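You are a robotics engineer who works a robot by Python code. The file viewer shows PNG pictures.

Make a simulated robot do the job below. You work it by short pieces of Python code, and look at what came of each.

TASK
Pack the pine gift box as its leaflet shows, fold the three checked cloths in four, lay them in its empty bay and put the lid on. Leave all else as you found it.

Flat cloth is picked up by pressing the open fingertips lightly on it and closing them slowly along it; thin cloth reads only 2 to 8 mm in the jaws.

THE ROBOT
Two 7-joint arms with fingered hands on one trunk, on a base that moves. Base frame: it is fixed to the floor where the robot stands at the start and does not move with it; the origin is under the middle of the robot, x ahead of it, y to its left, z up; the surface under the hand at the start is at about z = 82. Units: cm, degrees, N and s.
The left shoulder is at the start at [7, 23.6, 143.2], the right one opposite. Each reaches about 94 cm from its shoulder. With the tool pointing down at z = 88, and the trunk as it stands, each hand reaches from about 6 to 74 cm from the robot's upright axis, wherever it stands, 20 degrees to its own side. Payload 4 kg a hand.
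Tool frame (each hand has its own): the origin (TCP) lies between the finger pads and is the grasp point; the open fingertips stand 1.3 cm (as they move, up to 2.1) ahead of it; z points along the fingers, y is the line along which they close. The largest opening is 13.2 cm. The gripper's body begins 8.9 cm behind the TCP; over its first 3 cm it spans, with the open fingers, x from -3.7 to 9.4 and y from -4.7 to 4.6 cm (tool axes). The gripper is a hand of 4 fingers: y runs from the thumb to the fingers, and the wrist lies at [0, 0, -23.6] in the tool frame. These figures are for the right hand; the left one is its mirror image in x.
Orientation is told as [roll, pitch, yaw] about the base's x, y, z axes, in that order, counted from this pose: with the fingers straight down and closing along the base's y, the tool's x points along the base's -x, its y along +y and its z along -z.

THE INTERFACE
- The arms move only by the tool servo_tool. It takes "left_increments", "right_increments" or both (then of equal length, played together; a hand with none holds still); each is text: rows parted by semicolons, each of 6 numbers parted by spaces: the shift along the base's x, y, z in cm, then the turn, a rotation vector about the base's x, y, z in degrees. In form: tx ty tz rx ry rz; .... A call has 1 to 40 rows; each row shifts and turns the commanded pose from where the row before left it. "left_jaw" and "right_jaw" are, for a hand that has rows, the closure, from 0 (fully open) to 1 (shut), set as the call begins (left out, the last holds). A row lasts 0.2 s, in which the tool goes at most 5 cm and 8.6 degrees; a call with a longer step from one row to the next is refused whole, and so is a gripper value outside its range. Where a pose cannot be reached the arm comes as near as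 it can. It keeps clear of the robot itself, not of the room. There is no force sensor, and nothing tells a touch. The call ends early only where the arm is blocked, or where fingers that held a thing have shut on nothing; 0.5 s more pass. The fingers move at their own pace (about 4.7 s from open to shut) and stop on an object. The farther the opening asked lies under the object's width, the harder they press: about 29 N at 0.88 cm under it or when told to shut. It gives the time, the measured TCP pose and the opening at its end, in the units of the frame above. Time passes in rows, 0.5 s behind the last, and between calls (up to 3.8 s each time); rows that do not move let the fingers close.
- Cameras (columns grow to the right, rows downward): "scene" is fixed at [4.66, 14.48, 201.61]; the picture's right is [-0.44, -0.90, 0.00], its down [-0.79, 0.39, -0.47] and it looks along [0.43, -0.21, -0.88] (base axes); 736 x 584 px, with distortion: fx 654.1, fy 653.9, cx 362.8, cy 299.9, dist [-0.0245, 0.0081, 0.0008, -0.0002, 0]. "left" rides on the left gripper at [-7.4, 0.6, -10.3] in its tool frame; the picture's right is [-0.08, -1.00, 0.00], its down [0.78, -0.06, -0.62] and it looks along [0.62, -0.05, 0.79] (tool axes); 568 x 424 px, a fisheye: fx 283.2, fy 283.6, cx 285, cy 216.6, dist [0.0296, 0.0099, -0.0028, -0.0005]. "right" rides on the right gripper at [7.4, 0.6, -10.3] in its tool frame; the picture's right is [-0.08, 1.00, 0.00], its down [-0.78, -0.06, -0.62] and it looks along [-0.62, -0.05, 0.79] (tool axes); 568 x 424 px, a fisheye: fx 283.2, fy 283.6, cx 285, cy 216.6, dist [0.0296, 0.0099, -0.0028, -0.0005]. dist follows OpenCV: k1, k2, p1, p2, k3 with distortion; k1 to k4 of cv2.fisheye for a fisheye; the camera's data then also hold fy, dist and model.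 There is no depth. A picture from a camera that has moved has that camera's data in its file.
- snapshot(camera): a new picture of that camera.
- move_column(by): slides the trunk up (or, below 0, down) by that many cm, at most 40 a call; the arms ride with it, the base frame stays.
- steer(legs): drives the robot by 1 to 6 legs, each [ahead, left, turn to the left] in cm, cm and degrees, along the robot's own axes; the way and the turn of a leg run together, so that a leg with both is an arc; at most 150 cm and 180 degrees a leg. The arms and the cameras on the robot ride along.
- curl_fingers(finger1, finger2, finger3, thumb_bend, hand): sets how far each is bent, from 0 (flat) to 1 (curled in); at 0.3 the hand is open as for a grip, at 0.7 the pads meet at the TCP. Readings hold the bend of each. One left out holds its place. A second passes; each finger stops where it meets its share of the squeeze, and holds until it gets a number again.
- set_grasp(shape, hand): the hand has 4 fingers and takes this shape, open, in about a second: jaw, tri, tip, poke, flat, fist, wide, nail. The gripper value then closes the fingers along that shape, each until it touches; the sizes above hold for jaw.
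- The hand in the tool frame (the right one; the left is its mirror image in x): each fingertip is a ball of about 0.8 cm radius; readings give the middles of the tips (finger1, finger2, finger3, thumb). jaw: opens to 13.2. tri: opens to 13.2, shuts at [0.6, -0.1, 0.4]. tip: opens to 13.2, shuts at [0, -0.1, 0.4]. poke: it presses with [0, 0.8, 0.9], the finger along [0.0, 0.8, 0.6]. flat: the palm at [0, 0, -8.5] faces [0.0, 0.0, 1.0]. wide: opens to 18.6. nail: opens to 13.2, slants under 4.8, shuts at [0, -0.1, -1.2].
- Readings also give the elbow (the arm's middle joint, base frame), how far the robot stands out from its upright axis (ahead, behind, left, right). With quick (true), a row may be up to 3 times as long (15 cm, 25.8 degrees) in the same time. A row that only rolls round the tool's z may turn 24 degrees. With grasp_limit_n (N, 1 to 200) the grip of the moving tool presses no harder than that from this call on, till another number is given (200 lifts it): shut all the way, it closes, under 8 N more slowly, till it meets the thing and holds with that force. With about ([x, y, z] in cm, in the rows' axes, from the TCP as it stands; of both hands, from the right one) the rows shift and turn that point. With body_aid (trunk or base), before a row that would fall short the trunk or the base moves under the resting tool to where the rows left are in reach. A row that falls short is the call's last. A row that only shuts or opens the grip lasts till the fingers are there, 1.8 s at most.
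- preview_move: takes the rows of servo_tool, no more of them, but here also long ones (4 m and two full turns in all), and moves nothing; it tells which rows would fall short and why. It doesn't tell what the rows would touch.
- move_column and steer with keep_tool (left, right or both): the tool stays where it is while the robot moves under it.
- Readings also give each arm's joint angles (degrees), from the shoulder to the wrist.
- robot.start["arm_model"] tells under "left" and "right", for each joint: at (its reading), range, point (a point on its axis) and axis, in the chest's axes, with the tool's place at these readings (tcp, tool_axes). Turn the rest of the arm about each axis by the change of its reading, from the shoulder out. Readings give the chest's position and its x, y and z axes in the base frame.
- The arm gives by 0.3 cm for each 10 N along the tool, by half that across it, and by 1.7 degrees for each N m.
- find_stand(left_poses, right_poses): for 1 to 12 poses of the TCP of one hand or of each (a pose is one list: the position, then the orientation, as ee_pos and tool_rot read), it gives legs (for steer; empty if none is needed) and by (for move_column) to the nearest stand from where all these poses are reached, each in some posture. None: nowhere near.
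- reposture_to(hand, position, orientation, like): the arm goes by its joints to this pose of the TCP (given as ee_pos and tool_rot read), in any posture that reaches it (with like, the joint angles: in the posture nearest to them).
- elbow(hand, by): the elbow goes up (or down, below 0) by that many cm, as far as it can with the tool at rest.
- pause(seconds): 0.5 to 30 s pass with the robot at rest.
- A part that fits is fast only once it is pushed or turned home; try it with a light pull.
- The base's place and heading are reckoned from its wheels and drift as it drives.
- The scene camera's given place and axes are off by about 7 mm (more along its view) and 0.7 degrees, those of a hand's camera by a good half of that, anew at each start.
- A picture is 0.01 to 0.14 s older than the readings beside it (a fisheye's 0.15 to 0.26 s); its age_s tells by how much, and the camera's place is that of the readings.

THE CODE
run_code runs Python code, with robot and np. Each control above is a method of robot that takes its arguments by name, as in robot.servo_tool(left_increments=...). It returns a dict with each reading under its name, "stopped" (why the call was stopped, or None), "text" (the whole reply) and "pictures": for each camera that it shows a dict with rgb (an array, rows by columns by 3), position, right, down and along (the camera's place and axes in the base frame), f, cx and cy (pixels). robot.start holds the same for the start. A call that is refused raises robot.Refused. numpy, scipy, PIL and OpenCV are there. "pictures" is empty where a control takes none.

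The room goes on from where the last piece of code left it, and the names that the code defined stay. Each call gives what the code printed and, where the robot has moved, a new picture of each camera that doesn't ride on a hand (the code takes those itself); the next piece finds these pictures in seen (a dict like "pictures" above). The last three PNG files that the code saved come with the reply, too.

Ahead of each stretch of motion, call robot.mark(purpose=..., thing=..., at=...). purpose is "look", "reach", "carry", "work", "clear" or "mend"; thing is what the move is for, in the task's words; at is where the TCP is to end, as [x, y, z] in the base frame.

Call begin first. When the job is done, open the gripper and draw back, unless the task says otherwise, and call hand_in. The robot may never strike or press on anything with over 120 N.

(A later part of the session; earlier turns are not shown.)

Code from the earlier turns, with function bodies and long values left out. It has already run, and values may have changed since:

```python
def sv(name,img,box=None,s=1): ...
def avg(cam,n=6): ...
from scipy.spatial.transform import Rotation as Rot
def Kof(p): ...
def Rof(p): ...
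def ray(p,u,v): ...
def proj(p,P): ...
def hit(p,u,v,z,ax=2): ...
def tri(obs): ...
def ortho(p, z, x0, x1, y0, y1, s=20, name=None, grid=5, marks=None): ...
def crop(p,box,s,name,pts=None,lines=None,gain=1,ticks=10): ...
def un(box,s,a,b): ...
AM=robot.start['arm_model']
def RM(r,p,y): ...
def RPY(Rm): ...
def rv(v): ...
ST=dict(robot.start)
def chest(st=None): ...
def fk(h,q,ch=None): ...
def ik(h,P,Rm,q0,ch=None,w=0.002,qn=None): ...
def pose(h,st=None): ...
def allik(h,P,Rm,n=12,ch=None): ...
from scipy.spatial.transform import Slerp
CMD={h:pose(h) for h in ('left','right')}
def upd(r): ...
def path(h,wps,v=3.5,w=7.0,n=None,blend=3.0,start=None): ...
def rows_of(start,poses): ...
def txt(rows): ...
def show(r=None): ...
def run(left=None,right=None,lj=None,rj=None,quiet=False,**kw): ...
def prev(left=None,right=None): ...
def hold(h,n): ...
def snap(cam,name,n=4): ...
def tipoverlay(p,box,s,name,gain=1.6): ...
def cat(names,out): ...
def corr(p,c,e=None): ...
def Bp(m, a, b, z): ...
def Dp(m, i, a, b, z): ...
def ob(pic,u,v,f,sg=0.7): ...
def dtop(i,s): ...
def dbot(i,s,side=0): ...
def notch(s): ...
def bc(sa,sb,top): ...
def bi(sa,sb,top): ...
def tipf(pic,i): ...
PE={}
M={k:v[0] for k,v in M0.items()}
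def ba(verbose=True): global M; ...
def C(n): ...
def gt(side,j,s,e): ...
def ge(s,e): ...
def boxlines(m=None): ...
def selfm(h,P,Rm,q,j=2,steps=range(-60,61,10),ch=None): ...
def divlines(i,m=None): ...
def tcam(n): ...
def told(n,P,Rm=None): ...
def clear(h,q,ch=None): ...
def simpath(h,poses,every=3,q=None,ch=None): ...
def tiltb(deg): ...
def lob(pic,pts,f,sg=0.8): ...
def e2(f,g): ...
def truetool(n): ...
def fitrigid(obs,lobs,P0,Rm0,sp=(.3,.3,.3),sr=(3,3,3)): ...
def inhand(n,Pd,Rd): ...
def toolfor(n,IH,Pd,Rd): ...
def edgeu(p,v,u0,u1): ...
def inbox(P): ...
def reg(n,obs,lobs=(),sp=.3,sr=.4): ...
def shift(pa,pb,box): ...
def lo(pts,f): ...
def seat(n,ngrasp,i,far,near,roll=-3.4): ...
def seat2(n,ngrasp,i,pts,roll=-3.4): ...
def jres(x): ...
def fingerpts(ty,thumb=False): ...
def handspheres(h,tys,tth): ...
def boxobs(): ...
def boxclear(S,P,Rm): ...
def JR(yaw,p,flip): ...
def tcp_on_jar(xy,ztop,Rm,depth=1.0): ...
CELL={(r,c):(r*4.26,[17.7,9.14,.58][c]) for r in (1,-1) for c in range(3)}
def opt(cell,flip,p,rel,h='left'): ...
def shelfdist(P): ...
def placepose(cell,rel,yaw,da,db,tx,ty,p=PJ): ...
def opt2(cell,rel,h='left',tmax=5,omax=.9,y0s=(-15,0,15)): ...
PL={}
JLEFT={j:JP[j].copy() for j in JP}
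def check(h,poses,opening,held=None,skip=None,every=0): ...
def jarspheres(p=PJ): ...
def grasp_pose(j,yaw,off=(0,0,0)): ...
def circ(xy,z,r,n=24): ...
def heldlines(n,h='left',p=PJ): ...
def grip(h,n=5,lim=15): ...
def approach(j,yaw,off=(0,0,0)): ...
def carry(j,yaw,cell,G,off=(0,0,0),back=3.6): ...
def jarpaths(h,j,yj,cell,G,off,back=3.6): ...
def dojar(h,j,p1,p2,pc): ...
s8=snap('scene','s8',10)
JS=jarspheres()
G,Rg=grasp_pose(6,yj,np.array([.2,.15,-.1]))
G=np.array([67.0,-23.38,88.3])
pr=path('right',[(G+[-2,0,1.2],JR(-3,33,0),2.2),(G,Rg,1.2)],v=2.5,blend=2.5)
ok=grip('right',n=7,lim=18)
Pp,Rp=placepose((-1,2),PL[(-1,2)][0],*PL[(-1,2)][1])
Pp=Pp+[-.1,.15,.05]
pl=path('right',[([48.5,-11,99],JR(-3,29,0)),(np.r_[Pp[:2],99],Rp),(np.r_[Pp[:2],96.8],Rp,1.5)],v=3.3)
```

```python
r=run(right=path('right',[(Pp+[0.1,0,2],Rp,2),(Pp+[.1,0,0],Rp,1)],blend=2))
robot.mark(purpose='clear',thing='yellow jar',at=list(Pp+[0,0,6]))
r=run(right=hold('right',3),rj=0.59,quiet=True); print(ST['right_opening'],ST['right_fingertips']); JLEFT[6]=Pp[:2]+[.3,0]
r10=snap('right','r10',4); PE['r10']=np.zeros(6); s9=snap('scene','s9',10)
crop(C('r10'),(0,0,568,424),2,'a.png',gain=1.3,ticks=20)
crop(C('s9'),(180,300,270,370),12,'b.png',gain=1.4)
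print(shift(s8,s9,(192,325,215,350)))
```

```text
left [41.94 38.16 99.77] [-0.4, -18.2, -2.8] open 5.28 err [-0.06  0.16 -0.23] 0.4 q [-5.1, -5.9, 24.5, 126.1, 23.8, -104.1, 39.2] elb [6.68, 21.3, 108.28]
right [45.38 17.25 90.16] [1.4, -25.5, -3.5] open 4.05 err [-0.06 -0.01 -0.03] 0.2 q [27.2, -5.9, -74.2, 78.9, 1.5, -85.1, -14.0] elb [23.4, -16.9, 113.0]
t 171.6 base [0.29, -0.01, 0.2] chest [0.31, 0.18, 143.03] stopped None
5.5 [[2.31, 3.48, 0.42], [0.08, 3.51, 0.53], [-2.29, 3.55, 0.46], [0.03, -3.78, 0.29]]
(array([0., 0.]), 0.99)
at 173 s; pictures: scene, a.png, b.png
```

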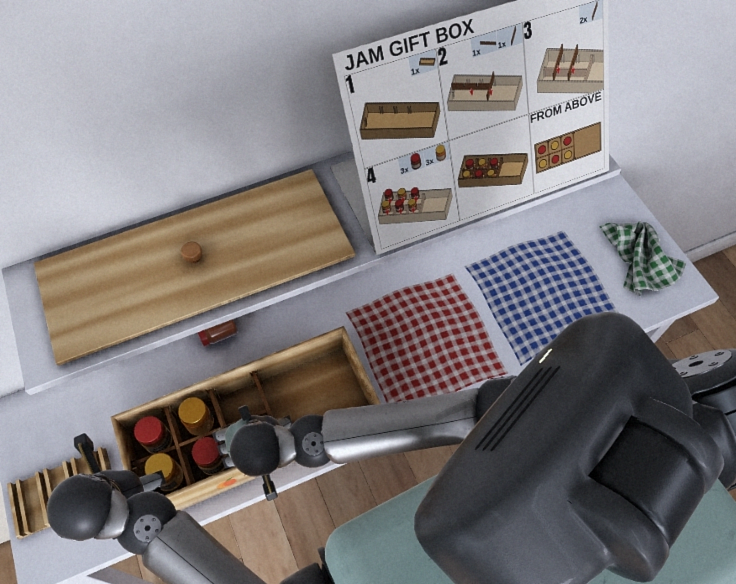

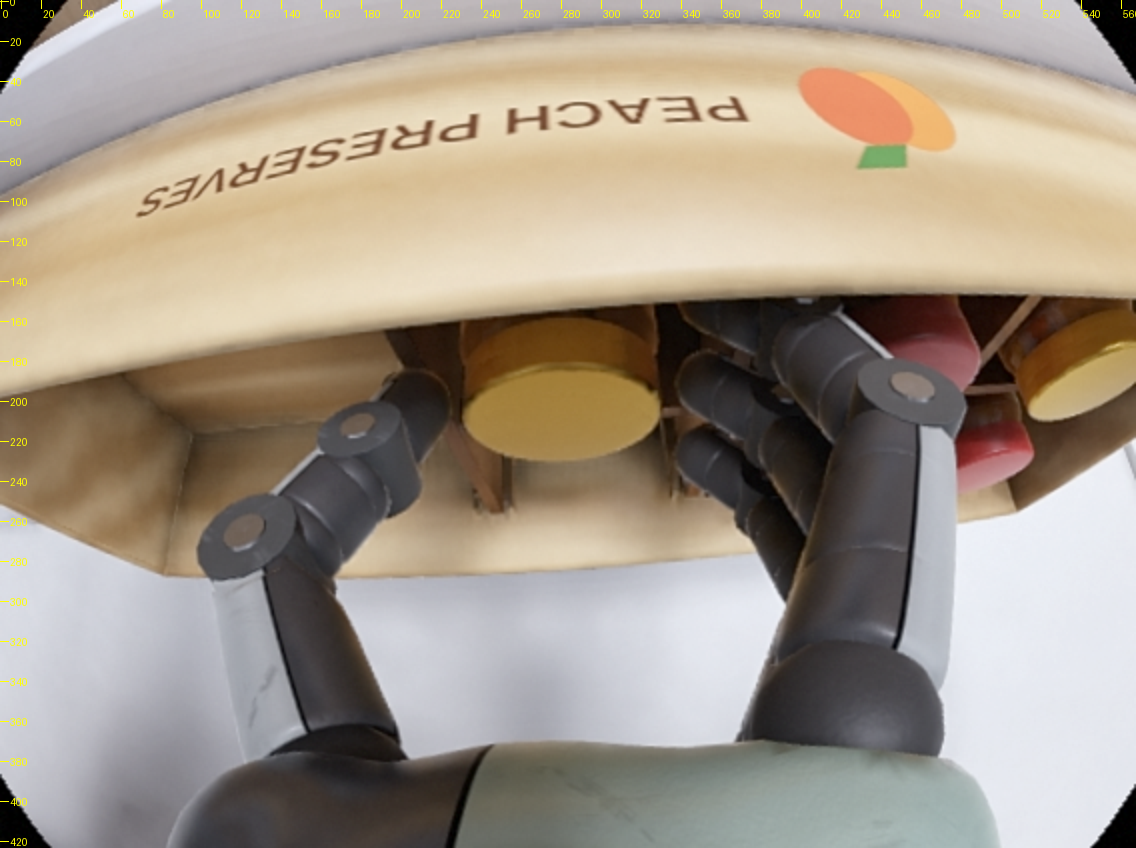

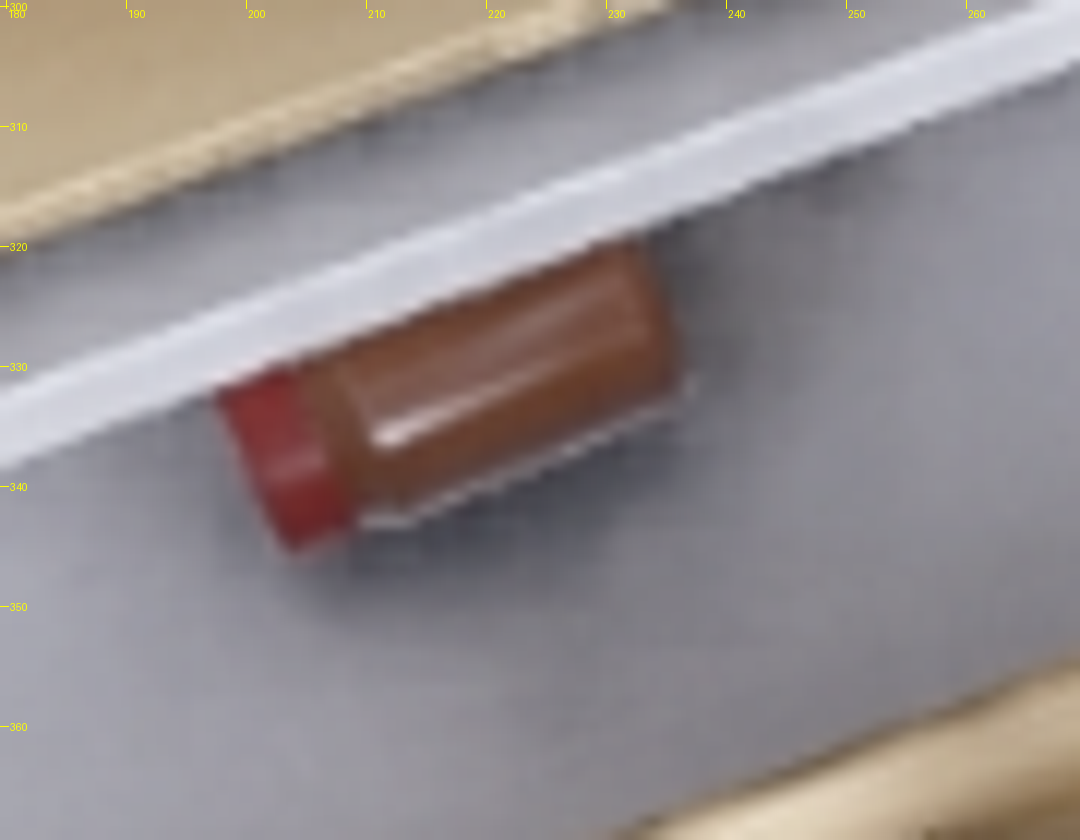

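```python
ZT=M['zt']
def walld(c): return 75.1-(c[:,0]-(c[:,1]-16)*0.063)
def check2(h,poses,opening,q=None,ch=None,held=None,every=0,jar=None):
    ty=opening/2+.8; S=handspheres(h,(ty,)*3,ty+.15); q=np.array(ST[h+'_joint angles'],float) if q is None else q
    w={k:(99,) for k in ('shelf','box','wall','table','jars','held','lying')}; w['ik']=(0,); w['q6']=(0,); w['lim']=(999,); rg=np.array(AM[h]['range'])
    for i,(P,Rm) in enumerate(poses):
        q,e=ik(h,P,Rm,q,ch); c=clear(h,q,ch); cs=S[:,:3]@Rm.T+P; pts=fk(h,q,ch)[2]
        arm=np.array([np.r_[Rm.T@(pts[k]*t+pts[k+1]*(1-t)-P),3.9] for k in (3,4,5) for t in (0,.33,.66)])
        cur=dict(shelf=float(c[0]),box=float(min(boxclear(S,P,Rm),boxclear(arm,P,Rm))),wall=float((walld(cs)-S[:,3]).min()),table=float((cs[:,2]-S[:,3]).min()-ZT),lim=float(np.minimum(q-rg[:,0],rg[:,1]-q).min()))
        cur['jars']=min([float((np.hypot(np.maximum(np.linalg.norm(cs[:,:2]-xy,axis=1)-2.55,0),np.maximum(cs[:,2]-ZT-7.9,0))-S[:,3]).min()) for xy in JLEFT.values()]+[99])
        if held is not None:
            hs=held[:,:3]@Rm.T+P; cur['held']=float(min(boxclear(held,P,Rm),(walld(hs)-held[:,3]).min(),(hs[:,2]-held[:,3]).min()-ZT+.3))
        if jar is not None:
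            d=cs-jar[0]; t=np.clip(d@jar[1],-3.56,3.56); ax=d@jar[1]; rad=np.linalg.norm(d-ax[:,None]*jar[1],axis=1); cur['lying']=float((np.hypot(np.maximum(rad-2.55,0),ax-t)-S[:,3]).min())
        for k,v in cur.items(): w[k]=min(w[k],(round(v,1),i))
        w['ik']=max(w['ik'],(round(float(e),1),i)); w['q6']=max(w['q6'],(round(abs(q[5])),i))
        if every and (i%every==0 or i==len(poses)-1): print(i,P,np.round(q),c[1],{k:round(v,1) for k,v in cur.items()})
    print({k:v for k,v in w.items() if v[0]!=99}); return q
def lying_pose(ctr,e3,theta,phi,depth,moff=0,coff=0):
    e3=np.array(e3,float); e3/=np.linalg.norm(e3); ex=np.cross(e3,[0,0,1.]); th,ph=np.radians([theta,phi])
    m=np.cos(ph)*np.array([0,0,1.])-np.sin(ph)*ex; c=np.cos(ph)*ex+np.sin(ph)*np.array([0,0,1.])
    z=-(np.cos(th)*e3+np.sin(th)*m); Rm=np.stack([np.cross(c,z),c,z],1)
    return np.array(ctr)+e3*(3.56-depth)+m*moff+c*coff-z*.45,Rm
E3=np.array([.055,1,0]); E3/=np.linalg.norm(E3); JC=np.array([71.08,15.8,ZT+2.55])
A1=lying_pose(JC,E3,82,20,3.8,moff=1.0,coff=-.85); A2=lying_pose(JC+[-3,0,0],E3,82,12,3.8,moff=0.1)
TH2=38; D2=2.0
B1=lying_pose(JC+[-3,0,0],E3,TH2,14,D2,moff=.0)
ch=(chest()[0]+[0,0,-8],chest()[1])
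A0=(A1[0]+[-1.6,.3,3.3],lying_pose(JC,E3,80,30,3.8)[1])
pl=path('left',[([52,28,99.5],lying_pose(JC,E3,75,40,3.8)[1]),([64,18.5,95.3],lying_pose(JC,E3,75,48,3.8)[1]),(A0[0]+[-1,0,2],lying_pose(JC,E3,78,40,3.8)[1],2),A0+(1.5,),A1+(1,)],v=3)
q=check2('left',pl,7,ch=ch,every=3,jar=(JC,E3))
q=check2('left',path('left',[A2],v=1,start=A1),7,q=q,ch=ch)
q=check2('left',path('left',[B1],v=1,start=A2),6.4,q=q,ch=ch,every=3,jar=(JC+[-3,0,0],E3))
```

```text
0 [42.11 37.89 99.99] [   4.  -10.   32.  133.    0. -115.   52.] cam {'shelf': 7.3, 'box': 7.5, 'wall': 28.4, 'table': 15.8, 'lim': 0.0, 'jars': 8.7, 'lying': 32.4}
3 [43.74 36.26 99.91] [   5.  -14.   32.  134.   -1. -112.   38.] cam {'shelf': 6.5, 'box': 7.1, 'wall': 27.9, 'table': 15.8, 'lim': 3.2, 'jars': 8.2, 'lying': 31.1}
6 [45.86 34.14 99.81] [   6.  -21.   34.  134.   -2. -105.   15.] cam {'shelf': 6.5, 'box': 6.5, 'wall': 25.5, 'table': 15.1, 'lim': 2.2, 'jars': 7.4, 'lying': 28.8}
9 [47.98 32.02 99.7 ] [   6.  -23.   31.  133.   12. -101.  -16.] cam {'shelf': 7.2, 'box': 6.2, 'wall': 23.0, 'table': 14.3, 'lim': 0.0, 'jars': 6.6, 'lying': 25.6}
12 [50.1  29.9  99.59] [   8.  -23.   28.  129.   30. -101.  -51.] hb-1.52.3 {'shelf': 8.0, 'box': 6.7, 'wall': 21.1, 'table': 13.6, 'lim': 0.0, 'jars': 5.7, 'lying': 23.1}
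15 [53.06 27.2  99.08] [  12.  -23.   26.  124.   46. -101.  -80.] hb-1.52.3 {'shelf': 6.4, 'box': 6.5, 'wall': 18.0, 'table': 12.7, 'lim': 0.0, 'jars': 5.0, 'lying': 20.2}
18 [59.29 22.22 96.95] [  22.  -23.   22.  109.   84.  -93. -115.] hb-1.52.3 {'shelf': 4.4, 'box': 1.9, 'wall': 11.6, 'table': 10.3, 'lim': 0.0, 'jars': 2.7, 'lying': 14.0}
21 [64.83 17.84 94.07] [  29.  -23.   19.   98.   84.  -89. -111.] j5 {'shelf': 0.0, 'box': 0.7, 'wall': 5.8, 'table': 7.4, 'lim': 0.0, 'jars': 4.5, 'lying': 7.4}
24 [67.69 16.04 90.1 ] [ 17. -15.  13.  90.  -7. -73. -13.] j6 {'shelf': 2.3, 'box': 1.2, 'wall': 2.6, 'table': 4.1, 'lim': 8.1, 'jars': 6.5, 'lying': 3.7}
27 [69.17 15.81 87.14] [ 25. -10.   7.  76.  -1. -78.  -8.] j6 {'shelf': 3.0, 'box': 2.9, 'wall': 0.9, 'table': 1.8, 'lim': 13.3, 'jars': 7.5, 'lying': 0.7}
30 [69.78 15.69 85.88] [ 28.  -8.   5.  70.   0. -78.  -7.] j6 {'shelf': 3.6, 'box': 3.7, 'wall': 0.1, 'table': 0.8, 'lim': 14.5, 'jars': 8.0, 'lying': 0.2}
{'shelf': (0.0, 21), 'box': (0.2, 22), 'wall': (0.1, 30), 'table': (0.8, 30), 'jars': (2.7, 18), 'lying': (0.2, 29), 'ik': (5.8, 21), 'q6': (115, 1), 'lim': (0.0, 0)}
{'shelf': (3.3, 2), 'box': (2.3, 4), 'wall': (0.2, 0), 'table': (0.8, 0), 'jars': (7.8, 3), 'ik': (0.0, 4), 'q6': (85, 4), 'lim': (14.6, 0)}
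0 [67.96 15.68 85.34] [ 31.  -8.   6.  66.   1. -85.  -7.] j6 {'shelf': 3.3, 'box': 2.3, 'wall': 1.7, 'table': 0.9, 'lim': 14.7, 'jars': 7.6, 'lying': 0.6}
3 [68.01 16.36 85.25] [ 36. -13.  29.  62.  -7. -87. -17.] j6 {'shelf': 5.1, 'box': 2.4, 'wall': 1.6, 'table': 0.8, 'lim': 10.0, 'jars': 6.1, 'lying': 0.6}
6 [68.09 17.29 85.14] [ 46.  -9.  55.  44. -13. -91. -29.] fa0.25 {'shelf': 6.3, 'box': 2.5, 'wall': 1.3, 'table': 0.7, 'lim': 14.0, 'jars': 5.4, 'lying': 0.6}
9 [68.12 17.72 85.08] [ 51.  -0.  63.  26. -12. -88. -35.] fa0.5 {'shelf': 6.6, 'box': 2.7, 'wall': 1.3, 'table': 0.6, 'lim': 22.6, 'jars': 5.2, 'lying': 0.6}
{'shelf': (3.3, 0), 'box': (2.3, 0), 'wall': (1.3, 6), 'table': (0.6, 8), 'jars': (5.2, 8), 'lying': (0.6, 0), 'ik': (0.0, 9), 'q6': (91, 6), 'lim': (9.8, 4)}
at 173 s; pictures: none, as the robot has not moved
```

```python
import inspect
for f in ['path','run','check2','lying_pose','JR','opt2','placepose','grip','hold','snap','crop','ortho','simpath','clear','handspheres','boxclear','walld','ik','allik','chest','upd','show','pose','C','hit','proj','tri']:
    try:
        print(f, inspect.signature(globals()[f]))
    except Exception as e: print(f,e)
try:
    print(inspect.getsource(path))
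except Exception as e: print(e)
p=snap('scene','s_now')
print(type(p), ST.keys())
```

```text
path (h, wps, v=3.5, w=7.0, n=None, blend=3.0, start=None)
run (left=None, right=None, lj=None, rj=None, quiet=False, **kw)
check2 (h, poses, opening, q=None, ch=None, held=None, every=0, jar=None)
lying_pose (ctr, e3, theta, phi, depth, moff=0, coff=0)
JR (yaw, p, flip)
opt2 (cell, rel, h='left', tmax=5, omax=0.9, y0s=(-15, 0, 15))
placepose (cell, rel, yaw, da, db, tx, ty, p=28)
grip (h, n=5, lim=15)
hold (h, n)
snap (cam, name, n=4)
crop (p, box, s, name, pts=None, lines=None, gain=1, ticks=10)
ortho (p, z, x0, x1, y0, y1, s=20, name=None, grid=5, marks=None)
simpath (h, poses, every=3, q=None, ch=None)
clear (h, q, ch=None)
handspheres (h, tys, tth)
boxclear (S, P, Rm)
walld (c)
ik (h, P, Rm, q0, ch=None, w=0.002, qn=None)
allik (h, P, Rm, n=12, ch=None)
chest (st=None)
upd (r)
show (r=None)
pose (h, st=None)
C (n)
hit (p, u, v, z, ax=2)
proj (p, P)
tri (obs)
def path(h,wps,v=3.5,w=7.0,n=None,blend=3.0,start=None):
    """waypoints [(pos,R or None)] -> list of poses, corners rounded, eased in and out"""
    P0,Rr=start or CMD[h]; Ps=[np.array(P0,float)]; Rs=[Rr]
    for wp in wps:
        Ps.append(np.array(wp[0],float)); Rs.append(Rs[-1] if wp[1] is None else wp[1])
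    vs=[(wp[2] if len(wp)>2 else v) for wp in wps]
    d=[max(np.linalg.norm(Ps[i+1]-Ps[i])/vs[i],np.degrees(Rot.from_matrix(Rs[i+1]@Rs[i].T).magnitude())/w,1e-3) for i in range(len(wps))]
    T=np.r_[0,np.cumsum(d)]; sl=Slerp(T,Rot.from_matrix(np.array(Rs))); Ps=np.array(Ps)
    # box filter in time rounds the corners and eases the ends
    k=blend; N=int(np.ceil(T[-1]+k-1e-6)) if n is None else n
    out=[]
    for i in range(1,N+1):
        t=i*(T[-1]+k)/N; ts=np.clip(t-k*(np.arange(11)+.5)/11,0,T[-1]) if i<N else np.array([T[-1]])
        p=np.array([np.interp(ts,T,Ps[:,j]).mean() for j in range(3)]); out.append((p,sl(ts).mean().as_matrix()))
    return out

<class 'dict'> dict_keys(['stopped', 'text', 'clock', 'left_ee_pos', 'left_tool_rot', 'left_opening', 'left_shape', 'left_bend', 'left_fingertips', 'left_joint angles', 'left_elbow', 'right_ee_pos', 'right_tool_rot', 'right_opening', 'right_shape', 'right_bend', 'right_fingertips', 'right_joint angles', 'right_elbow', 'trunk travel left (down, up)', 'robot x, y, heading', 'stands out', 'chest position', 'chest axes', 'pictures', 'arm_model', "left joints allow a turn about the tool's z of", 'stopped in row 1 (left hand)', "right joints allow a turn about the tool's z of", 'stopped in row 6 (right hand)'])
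at 173 s; pictures: none, as the robot has not moved
```

```python
from PIL import Image
Image.fromarray(np.uint8(np.clip(p['rgb'],0,255))).resize((1472,1168),Image.LANCZOS).save('now.png')
print(ST['text'])
```

```text
clock: 0.0
left_ee_pos: [38.53, 40.57, 104.75]
left_tool_rot: [0.0, -0.4, -0.2]
left_opening: 13.18
left_shape: jaw
left_bend: [0.3, 0.3, 0.3, 0.3]
left_fingertips: [[-2.33, 7.37, 0.45], [-0.03, 7.29, 0.45], [2.27, 7.46, 0.53], [-0.03, -7.59, 0.5]]
left_joint angles: [-40.2, 121.2, 8.1, 123.5, -47.3, 1.2, -132.5]
left_elbow: [21.21, 53.0, 155.19]
right_ee_pos: [48.2, -7.36, 98.45]
right_tool_rot: [0.1, -0.3, 0.2]
right_opening: 13.2
right_shape: jaw
right_bend: [0.3, 0.3, 0.3, 0.3]
right_fingertips: [[2.31, 7.38, 0.54], [0.06, 7.41, 0.47], [-2.24, 7.43, 0.55], [0.04, -7.54, 0.4]]
right_joint angles: [9.9, -6.7, -17.5, 103.7, -7.9, -114.9, -64.6]
right_elbow: [15.8, -18.6, 109.8]
trunk travel left (down, up): [-91.1, 2.9]
robot x, y, heading: [0.31, 0.0, 0.1]
stands out: [53.0, 29.0, 62.0, 30.0]
chest position: [0.38, 0.25, 143.15]
chest axes: [[1.0, 0.0, -0.0026], [0.0, 1.0, -0.0016], [0.0026, 0.0016, 1.0]]
at 173 s; pictures: now.png
```

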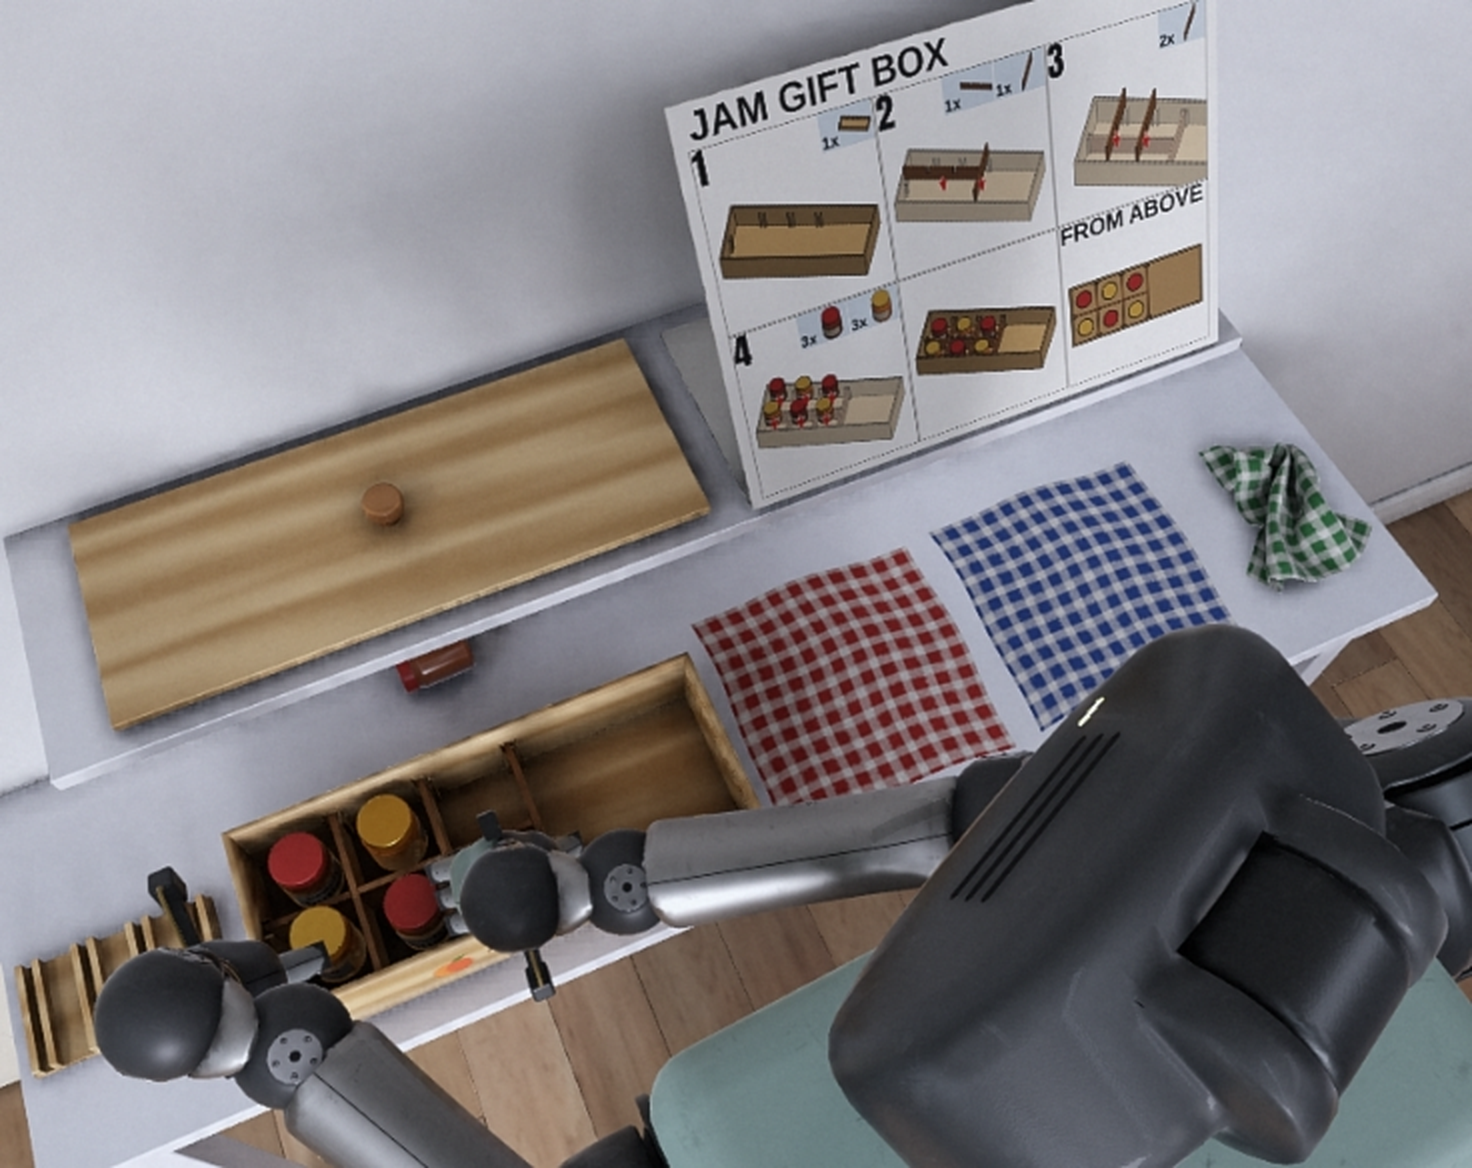

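```python
show()
for h in ('left','right'): print(h,AM[h]['range'])
print(M, CELL, JC, E3)
```

```text
left [41.93 38.15 99.78] [-0.4, -18.2, -2.8] open 5.28 err [-0.07  0.15 -0.22] 0.4 q [-5.1, -5.9, 24.5, 126.1, 23.8, -104.1, 39.2] elb [6.68, 21.3, 108.28]
right [45.38 17.23 90.22] [1.4, -25.5, -3.5] open 5.5 err [-0.06 -0.03  0.03] 0.2 q [27.2, -5.9, -74.1, 79.0, 1.4, -85.1, -14.0] elb [23.41, -17.0, 112.99]
t 173.4 base [0.29, -0.01, 0.2] chest [0.28, 0.17, 143.03] stopped None
left [[-66.0, 170.0], [-23.0, 147.0], [-147.0, 147.0], [2.0, 144.0], [-84.0, 84.0], [-115.0, 115.0], [-172.0, 172.0]]
right [[-66.0, 170.0], [-23.0, 147.0], [-147.0, 147.0], [2.0, 144.0], [-84.0, 84.0], [-115.0, 115.0], [-172.0, 172.0]]
{'zt': np.float64(82.26409401115083), 'bx': np.float64(49.33231391522715), 'by': np.float64(16.862971130359206), 'byaw': np.float64(-3.31235339801882), 'BL': np.float64(44.93794120500898), 'BW': np.float64(17.96513542727809), 'BH': np.float64(8.800088746239364), 'wt': np.float64(0.7621400156540129), 'rx': np.float64(53.32202973593084), 'ry': np.float64(44.83583606226595), 'ryaw': np.float64(-3.272664777877913), 'dz': np.float64(0.6397540842946841), 'DH': np.float64(5.449189052550332), 'DL': np.float64(16.108345676203662), 'LL': np.float64(24.685587410847553), 'pitch': np.float64(8.706342610994469), 'dt': np.float64(0.5717031227537731), 'y1': np.float64(15.022629034177045), 'y2': np.float64(10.042461029609555), 'y3': np.float64(5.010410643819215), 'x1': np.float64(-0.025072888119846384), 'x2': np.float64(-0.022964289704137997), 'x3': np.float64(0.0008692434455955792), 't1': np.float64(0.5078508269946633), 't2': np.float64(0.7915459476521916), 't3': np.float64(0.26022529261426897), 't4': np.float64(0.0121609269049955), 'g1': np.float64(13.4225797963358), 'gp': np.float64(8.560731596080561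), 'gd': np.float64(0.7620303414833635), 'gh': np.float64(6.242296276485201), 'gw': np.float64(1.5676248015001493), 'ft': np.float64(0.7696402928787643)} {(1, 0): (4.26, 17.7), (1, 1): (4.26, 9.14), (1, 2): (4.26, 0.58), (-1, 0): (-4.26, 17.7), (-1, 1): (-4.26, 9.14), (-1, 2): (-4.26, 0.58)} [71.08 15.8  84.81] [0.05 1.   0.  ]
at 173 s; pictures: none, as the robot has not moved
```

```python
def lying2(ctr,e3,theta,phi,depth,moff=0,coff=0):
    P,Rm=lying_pose(ctr,e3,theta,phi,depth,moff,coff); return P,Rm@rv([0,0,180])
def chz(dz,dy=0,dx=0):
    c,Cx=chest(); return (c+[dx,dy,dz],Cx)
ch8=chz(-8)
qL,_=ik('left',*CMD['left'],ST['left_joint angles'],ch8); print(np.round(qL))
def e2e(ctr,yaw,p,up=.35):
    Rm=JR(yaw,p,0); return np.array(ctr)+[0,0,up]-Rm@[0,0,.45],Rm
G1=e2e(JC,-3.2,36)
ps=path('left',[([49,26,100],JR(-3,36,0)),([62,16.5,95.5],JR(-3.2,42,0)),(G1[0]+[-2.5,0,4],JR(-3.2,38,0)),(G1[0],G1[1],1.5)])
q1=check2('left',ps,9.6,q=qL,ch=ch8,every=2,jar=(JC,E3/np.linalg.norm(E3)))
for (lx,ly,yaw) in ((67,10,10),(67,4,15),(66.5,0,15),(66.5,-3,20)):
    L=np.array([lx,ly,ZT+2.55]); e=rv([0,0,yaw])@np.array([0,1.,0]); G2=e2e(L,yaw,36)
    print('---',L,yaw)
    ps=path('left',[(G1[0]+[-1,0,1.5],None),(G2[0]+[0,0,1.5],G2[1]),G2],start=G1); q2=check2('left',ps,7.1,q=q1,ch=ch8)
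    B=lying2(L,e,36,-8,1.6,moff=.3)
    mid=(L+e*3+[-1,0,7.3],Slerp([0,1],Rot.from_matrix([G2[1],B[1]]))(.5).as_matrix())
    ps=path('left',[(G2[0]+[-2,0,5],None),mid,(B[0]-B[1]@[0,0,3]+[0,0,2],B[1]),B],start=G2); q3=check2('left',ps,7.6,q=q2,ch=ch8,jar=(L,e)); print(np.round(q3))
```

```text
[   4.  -10.   32.  133.    0. -115.   53.]
0 [ 42.27  37.54 100.  ] [   4.  -10.   32.  133.    0. -115.   54.] cam {'shelf': 7.2, 'box': 7.6, 'wall': 28.3, 'table': 15.8, 'lim': 0.0, 'jars': 8.8, 'lying': 31.6}
2 [ 44.46  33.78 100.  ] [   2.  -14.   27.  135.   -1. -110.   58.] cam {'shelf': 5.8, 'box': 6.8, 'wall': 27.2, 'table': 15.6, 'lim': 5.2, 'jars': 8.5, 'lying': 28.5}
4 [47.99 28.06 99.88] [ -4. -16.  17. 135.  -3. -97.  67.] cam {'shelf': 3.9, 'box': 7.7, 'wall': 24.9, 'table': 15.2, 'lim': 7.3, 'jars': 7.3, 'lying': 24.3}
6 [52.52 23.44 98.78] [ -5.  -7.   5. 129.  -3. -86.  82.] cam {'shelf': 1.5, 'box': 7.8, 'wall': 20.2, 'table': 13.9, 'lim': 14.6, 'jars': 6.3, 'lying': 19.6}
8 [57.77 19.59 96.96] [  0.   2.  -7. 119.   3. -79.  91.] cam {'shelf': 2.7, 'box': 3.5, 'wall': 14.7, 'table': 12.1, 'lim': 24.6, 'jars': 4.2, 'lying': 14.3}
10 [62.91 16.76 94.29] [  7.   4. -13. 107.   7. -73.  94.] j6 {'shelf': 3.0, 'box': 2.4, 'wall': 9.4, 'table': 9.4, 'lim': 26.9, 'jars': 4.7, 'lying': 8.8}
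12 [67.35 15.94 90.29] [ 13.   1. -12.  93.   5. -68.  94.] j6 {'shelf': 2.8, 'box': 3.2, 'wall': 4.9, 'table': 5.4, 'lim': 24.3, 'jars': 6.2, 'lying': 3.3}
14 [69.71 15.81 87.31] [ 17.  -0. -11.  83.   4. -64.  94.] j6 {'shelf': 5.3, 'box': 3.0, 'wall': 2.5, 'table': 2.5, 'lim': 22.9, 'jars': 7.0, 'lying': 1.2}
16 [70.69 15.81 85.72] [ 19.  -1. -11.  78.   4. -61.  94.] j6 {'shelf': 6.7, 'box': 3.1, 'wall': 1.5, 'table': 0.9, 'lim': 22.4, 'jars': 7.0, 'lying': 0.9}
17 [70.82 15.81 85.53] [ 20.  -1. -11.  77.   3. -61.  94.] j6 {'shelf': 6.9, 'box': 3.1, 'wall': 1.4, 'table': 0.7, 'lim': 22.3, 'jars': 7.0, 'lying': 0.9}
{'shelf': (1.5, 6), 'box': (2.2, 9), 'wall': (1.4, 17), 'table': (0.7, 17), 'jars': (4.0, 9), 'lying': (0.9, 16), 'ik': (0.7, 0), 'q6': (115, 1), 'lim': (0.0, 0)}
--- [67.   10.   84.81] 10
{'shelf': (5.7, 2), 'box': (-0.1, 5), 'wall': (1.7, 0), 'table': (0.7, 5), 'jars': (7.1, 0), 'ik': (0.0, 5), 'q6': (67, 4), 'lim': (22.5, 0)}
{'shelf': (-3.1, 10), 'box': (0.3, 0), 'wall': (2.3, 22), 'table': (0.8, 23), 'jars': (4.6, 22), 'lying': (0.1, 1), 'ik': (0.0, 23), 'q6': (102, 17), 'lim': (9.8, 15)}
[ 55.  -7.  61.  26.  34. -88. 131.]
--- [67.    4.   84.81] 15
{'shelf': (5.4, 3), 'box': (0.1, 7), 'wall': (1.6, 0), 'table': (0.7, 7), 'jars': (7.1, 0), 'ik': (0.0, 7), 'q6': (68, 6), 'lim': (19.2, 7)}
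{'shelf': (-3.1, 10), 'box': (0.4, 0), 'wall': (2.4, 23), 'table': (0.8, 23), 'jars': (5.1, 20), 'lying': (0.0, 1), 'ik': (0.0, 23), 'q6': (98, 15), 'lim': (3.1, 16)}
[ 53. -18.  63.  39.  42. -85. 128.]
--- [66.5   0.   84.81] 15
{'shelf': (5.4, 3), 'box': (-0.0, 8), 'wall': (1.6, 0), 'table': (0.7, 8), 'jars': (7.1, 0), 'ik': (0.0, 8), 'q6': (68, 7), 'lim': (15.3, 8)}
{'shelf': (-4.1, 17), 'box': (0.3, 0), 'wall': (2.7, 23), 'table': (0.8, 23), 'jars': (7.3, 19), 'lying': (0.0, 1), 'ik': (0.3, 16), 'q6': (95, 15), 'lim': (0.0, 15)}
[ 58. -19.  73.  33.  55. -74. 113.]
--- [66.5  -3.   84.81] 20
{'shelf': (5.4, 3), 'box': (0.1, 9), 'wall': (1.6, 0), 'table': (0.7, 9), 'jars': (7.1, 0), 'ik': (0.0, 9), 'q6': (69, 6), 'lim': (9.3, 9)}
{'shelf': (-3.1, 10), 'box': (0.1, 19), 'wall': (2.9, 23), 'table': (0.8, 23), 'jars': (9.1, 19), 'lying': (-0.1, 1), 'ik': (3.9, 19), 'q6': (93, 14), 'lim': (0.0, 13)}
[ 46. -23.  61.  42.  -2. -81. 172.]
at 173 s; pictures: none, as the robot has not moved
```

```python
chV=chz(-8,-20)
park=(CMD['left'][0]+[0,-20,0],JR(-3,30,0))
qL,_=ik('left',*park,ST['left_joint angles'],chV); print(np.round(qL))
En=E3/np.linalg.norm(E3)
G1=e2e(JC,-3.2,38)
ps=path('left',[([50,17,98.5],JR(-3,42,0)),([63,16,95.5],JR(-3.2,44,0)),(G1[0]+[-2.0,0,4],JR(-3.2,40,0)),(G1[0],G1[1],1.5)],start=park)
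q1=check2('left',ps,9.6,q=qL,ch=chV,every=3,jar=(JC,En))
for (lx,ly,yaw,p2) in ((48,-18,65,8),(47,-17,80,8),(48,-19,55,15)):
    L=np.array([lx,ly,ZT+2.75]); e=rv([0,0,yaw])@np.array([0,1.,0]); G2=e2e(L,yaw,p2)
    print('---',L,yaw)
    ps=path('left',[(G1[0]+[-3,0,5],JR(-3,42,0)),([63,11,97],JR(-3,48,0)),([50,-5,97],JR(yaw*.4,40,0)),(G2[0]+[-1,0,7],JR(yaw*.9,p2+8,0)),G2],start=G1); q2=check2('left',ps,7.1,q=q1,ch=chV); print(np.round(q2))
    for nm,B in (('A',lying_pose(L,e,28,12,1.5,moff=.1)),('B',lying2(L,e,36,-8,1.6,moff=.3))):
        mid=(L+e*4+[0,0,6.3],Slerp([0,1],Rot.from_matrix([G2[1],B[1]]))(.5).as_matrix())
        ps=path('left',[(G2[0]+[0,0,4],None),mid,(B[0]-B[1]@[0,0,3]+[0,0,1],B[1]),B],start=G2); print(nm,RPY(B[1])); q3=check2('left',ps,7.6,q=q2,ch=chV,jar=(L,e)); print(np.round(q3))
```

```text
[  -1.  -10.   29.  137.   28. -108.   31.]
0 [42.53 17.93 99.9 ] [  -1.  -11.   29.  137.   28. -107.   30.] cam {'shelf': 8.1, 'box': 6.5, 'wall': 29.6, 'table': 15.3, 'lim': 7.2, 'jars': 7.9, 'lying': 27.6}
3 [50.1  17.05 98.42] [ 11. -23.  35. 127.  35. -93.  11.] cam {'shelf': 3.7, 'box': 7.3, 'wall': 22.3, 'table': 13.5, 'lim': 0.0, 'jars': 5.8, 'lying': 20.8}
6 [59.93 16.24 96.09] [ 20. -23.  49. 111. -26. -79.  61.] cam {'shelf': 3.7, 'box': 2.3, 'wall': 12.4, 'table': 11.1, 'lim': 0.0, 'jars': 4.4, 'lying': 12.2}
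9 [67.54 15.86 90.68] [ 21. -11.  34.  90. -13. -69.  64.] j6 {'shelf': 3.1, 'box': 3.3, 'wall': 4.7, 'table': 5.8, 'lim': 12.4, 'jars': 6.4, 'lying': 3.5}
12 [70.38 15.82 86.36] [ 24.  -6.  31.  78.  -9. -62.  64.] j6 {'shelf': 6.6, 'box': 2.7, 'wall': 1.8, 'table': 1.5, 'lim': 16.7, 'jars': 6.7, 'lying': 1.1}
14 [70.8  15.82 85.52] [ 24.  -6.  30.  75.  -8. -61.  64.] j6 {'shelf': 7.4, 'box': 2.6, 'wall': 1.4, 'table': 0.7, 'lim': 17.4, 'jars': 6.6, 'lying': 0.9}
{'shelf': (2.5, 4), 'box': (2.3, 6), 'wall': (1.4, 14), 'table': (0.7, 14), 'jars': (4.2, 5), 'lying': (0.9, 13), 'ik': (0.2, 5), 'q6': (107, 0), 'lim': (0.0, 3)}
--- [ 48.   -18.    85.01] 65
{'shelf': (2.8, 8), 'box': (2.3, 13), 'wall': (1.7, 0), 'table': (1.1, 0), 'jars': (6.6, 0), 'ik': (1.7, 17), 'q6': (115, 18), 'lim': (0.0, 14)}
[  22.    3.  -51.   90.   36. -109.  169.]
A [ 24.36 -59.73 -46.36]
{'shelf': (2.6, 1), 'box': (3.5, 17), 'wall': (19.0, 0), 'table': (0.9, 20), 'jars': (23.8, 17), 'lying': (0.2, 0), 'ik': (4.2, 16), 'q6': (114, 3), 'lim': (0.0, 6)}
[  46.   27. -129.  105.   74.  -50.  119.]
B [ 13.45  53.24 165.84]
{'shelf': (1.8, 2), 'box': (2.1, 20), 'wall': (19.0, 0), 'table': (1.0, 20), 'jars': (21.1, 9), 'lying': (0.2, 0), 'ik': (12.5, 20), 'q6': (114, 3), 'lim': (0.0, 3)}
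[ -6. -23. -15. 122.  84. -86. 168.]
--- [ 47.   -17.    85.01] 80
{'shelf': (2.8, 8), 'box': (2.5, 13), 'wall': (1.7, 0), 'table': (1.1, 0), 'jars': (6.6, 0), 'ik': (12.9, 17), 'q6': (115, 21), 'lim': (0.0, 9)}
[  27.    5.  -60.   89.   54. -115.  172.]
A [ 24.36 -59.73 -31.36]
{'shelf': (3.1, 1), 'box': (4.6, 18), 'wall': (19.5, 0), 'table': (0.9, 20), 'jars': (24.8, 19), 'lying': (0.2, 0), 'ik': (4.5, 18), 'q6': (115, 12), 'lim': (0.0, 0)}
[  69.    6. -147.  105.   48.  -91.  172.]
B [  13.45   53.24 -179.16]
{'shelf': (2.7, 2), 'box': (3.2, 16), 'wall': (19.5, 0), 'table': (1.0, 20), 'jars': (23.2, 7), 'lying': (0.2, 0), 'ik': (14.7, 20), 'q6': (115, 5), 'lim': (0.0, 0)}
[-10. -23. -17. 128.  84. -79. 172.]
--- [ 48.   -19.    85.01] 55
{'shelf': (2.8, 8), 'box': (2.3, 12), 'wall': (1.7, 0), 'table': (1.1, 0), 'jars': (6.6, 0), 'ik': (1.0, 15), 'q6': (115, 16), 'lim': (0.0, 14)}
[  26.    4.  -60.   90.   34. -108.  168.]
A [ 24.36 -59.73 -56.36]
{'shelf': (4.5, 1), 'box': (2.6, 19), 'wall': (19.7, 0), 'table': (0.9, 20), 'jars': (23.2, 18), 'lying': (0.2, 0), 'ik': (0.5, 13), 'q6': (112, 3), 'lim': (0.0, 8)}
[  56.   28. -138.  106.   64.  -45.  131.]
B [ 13.45  53.24 155.84]
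{'shelf': (3.3, 3), 'box': (0.9, 20), 'wall': (19.7, 0), 'table': (1.0, 21), 'jars': (20.4, 12), 'lying': (0.2, 0), 'ik': (11.1, 21), 'q6': (114, 3), 'lim': (0.0, 6)}
[  -3.  -23.   -6.  117.   84. -100.  152.]
at 173 s; pictures: none, as the robot has not moved
```

```python
qR=np.array(ST['right_joint angles'],float)
up=(CMD['right'][0]+[-1.5,0,7],JR(-3,30,0))
for dy,dz in ((14,-6),(20,-6),(20,-3)):
    print('=========',dy,dz)
    chV=chz(dz,dy); q=qR
    for t in np.linspace(0,1,8): q,_=ik('right',*up,q,chz(dz*t,dy*t))
    print(np.round(q),fk('right',q,chV)[2][3])
    G1=e2e(JC,-3.2,33)
    ps=path('right',[([52,16.5,97.5],JR(-3,40,0)),([65,16,98],JR(-3.2,48,0)),(G1[0]+[-1.0,0,5],JR(-3.2,36,0)),(G1[0],G1[1],1.5)],start=up)
    q1=check2('right',ps,9.6,q=q,ch=chV,every=3,jar=(JC,En))
```

```text
========= 14 -6
[  25.   14.  -67.  117.    1. -104.  -21.] [ 22.72 -15.   106.42]
0 [44.51 17.2  97.21] [  26.   14.  -67.  117.    1. -104.  -21.] hb-1.5-2.3 {'shelf': 12.8, 'box': 4.0, 'wall': 27.7, 'table': 12.6, 'lim': 11.3, 'jars': 4.9, 'lying': 24.5}
3 [52.63 16.53 97.52] [ 34.  16. -70. 109.   0. -94. -17.] hb-1.5-2.3 {'shelf': 7.8, 'box': 6.4, 'wall': 19.7, 'table': 12.6, 'lim': 21.1, 'jars': 5.0, 'lying': 18.2}
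6 [62.85 16.08 97.47] [ 41.  14. -69.  94.  -0. -81. -18.] fl {'shelf': 3.0, 'box': 4.7, 'wall': 9.6, 'table': 12.4, 'lim': 33.5, 'jars': 7.2, 'lying': 11.1}
9 [69.13 15.84 91.3 ] [ 40.   5. -55.  72. -10. -70. -23.] j6 {'shelf': 1.5, 'box': 2.1, 'wall': 3.1, 'table': 6.5, 'lim': 27.8, 'jars': 6.0, 'lying': 3.1}
12 [70.64 15.81 86.52] [ 41.   0. -53.  58. -11. -63. -25.] j5 {'shelf': 4.0, 'box': -1.9, 'wall': 1.5, 'table': 1.8, 'lim': 23.0, 'jars': 5.0, 'lying': 1.1}
14 [70.84 15.81 85.54] [ 42.  -1. -53.  55. -11. -61. -25.] fa0.25 {'shelf': 4.5, 'box': -1.7, 'wall': 1.3, 'table': 0.8, 'lim': 22.1, 'jars': 5.1, 'lying': 0.9}
{'shelf': (0.2, 8), 'box': (-1.9, 12), 'wall': (1.3, 14), 'table': (0.8, 14), 'jars': (4.7, 1), 'lying': (0.9, 13), 'ik': (0.0, 14), 'q6': (104, 0), 'lim': (11.3, 0)}
========= 20 -6
[  20.   22.  -61.  125.    3. -102.  -27.] [ 19.64 -13.88 106.24]
0 [44.51 17.2  97.21] [  20.   22.  -61.  124.    3. -101.  -27.] hb-1.5-2.3 {'shelf': 12.8, 'box': 4.0, 'wall': 27.7, 'table': 12.6, 'lim': 13.6, 'jars': 4.9, 'lying': 24.5}
3 [52.63 16.53 97.52] [ 29.  25. -64. 116.   1. -91. -23.] hb-1.5-2.3 {'shelf': 7.8, 'box': 6.4, 'wall': 19.7, 'table': 12.6, 'lim': 23.8, 'jars': 5.0, 'lying': 18.2}
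6 [62.85 16.08 97.47] [ 36.  22. -62. 101.   0. -79. -24.] fl {'shelf': 3.0, 'box': 4.7, 'wall': 9.6, 'table': 12.4, 'lim': 35.7, 'jars': 7.2, 'lying': 11.1}
9 [69.13 15.84 91.3 ] [ 35.  11. -48.  79. -10. -70. -29.] j6 {'shelf': 1.5, 'box': 2.1, 'wall': 3.1, 'table': 6.5, 'lim': 33.7, 'jars': 6.0, 'lying': 3.1}
12 [70.64 15.81 86.52] [ 36.   6. -47.  66. -12. -64. -30.] j5 {'shelf': 4.4, 'box': -1.9, 'wall': 1.5, 'table': 1.8, 'lim': 29.4, 'jars': 5.0, 'lying': 1.1}
14 [70.84 15.81 85.54] [ 37.   6. -47.  63. -12. -62. -30.] j5 {'shelf': 5.0, 'box': -1.7, 'wall': 1.3, 'table': 0.8, 'lim': 28.7, 'jars': 5.1, 'lying': 0.9}
{'shelf': (0.2, 8), 'box': (-1.9, 12), 'wall': (1.3, 14), 'table': (0.8, 14), 'jars': (4.7, 1), 'lying': (0.9, 13), 'ik': (0.0, 14), 'q6': (101, 0), 'lim': (13.6, 0)}
========= 20 -3
[ 20.  23. -63. 122.   2. -98. -24.] [ 19.41 -14.77 109.45]
0 [44.51 17.2  97.21] [ 20.  24. -63. 121.   2. -97. -24.] hb-1.5-2.3 {'shelf': 12.8, 'box': 4.0, 'wall': 27.7, 'table': 12.6, 'lim': 18.1, 'jars': 4.9, 'lying': 24.5}
3 [52.63 16.53 97.52] [ 31.  26. -68. 113.   2. -87. -19.] hb-1.5-2.3 {'shelf': 7.8, 'box': 6.4, 'wall': 19.7, 'table': 12.6, 'lim': 27.7, 'jars': 5.0, 'lying': 18.2}
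6 [62.85 16.08 97.47] [ 37.  23. -67.  98.   1. -76. -20.] fl {'shelf': 3.0, 'box': 4.7, 'wall': 9.6, 'table': 12.4, 'lim': 39.3, 'jars': 7.2, 'lying': 11.1}
9 [69.13 15.84 91.3 ] [ 36.  12. -53.  74. -11. -65. -23.] j6 {'shelf': 1.5, 'box': 2.1, 'wall': 3.1, 'table': 6.5, 'lim': 34.6, 'jars': 6.0, 'lying': 3.1}
12 [70.64 15.81 86.52] [ 38.   7. -52.  60. -13. -59. -25.] j5 {'shelf': 3.5, 'box': -1.9, 'wall': 1.5, 'table': 1.8, 'lim': 29.5, 'jars': 5.0, 'lying': 1.1}
14 [70.84 15.81 85.54] [ 39.   6. -52.  57. -13. -57. -25.] j5 {'shelf': 4.1, 'box': -1.7, 'wall': 1.3, 'table': 0.8, 'lim': 28.5, 'jars': 5.1, 'lying': 0.9}
{'shelf': (0.2, 8), 'box': (-1.9, 12), 'wall': (1.3, 14), 'table': (0.8, 14), 'jars': (4.7, 1), 'lying': (0.9, 13), 'ik': (0.0, 14), 'q6': (97, 0), 'lim': (18.1, 0)}
at 173 s; pictures: none, as the robot has not moved
```

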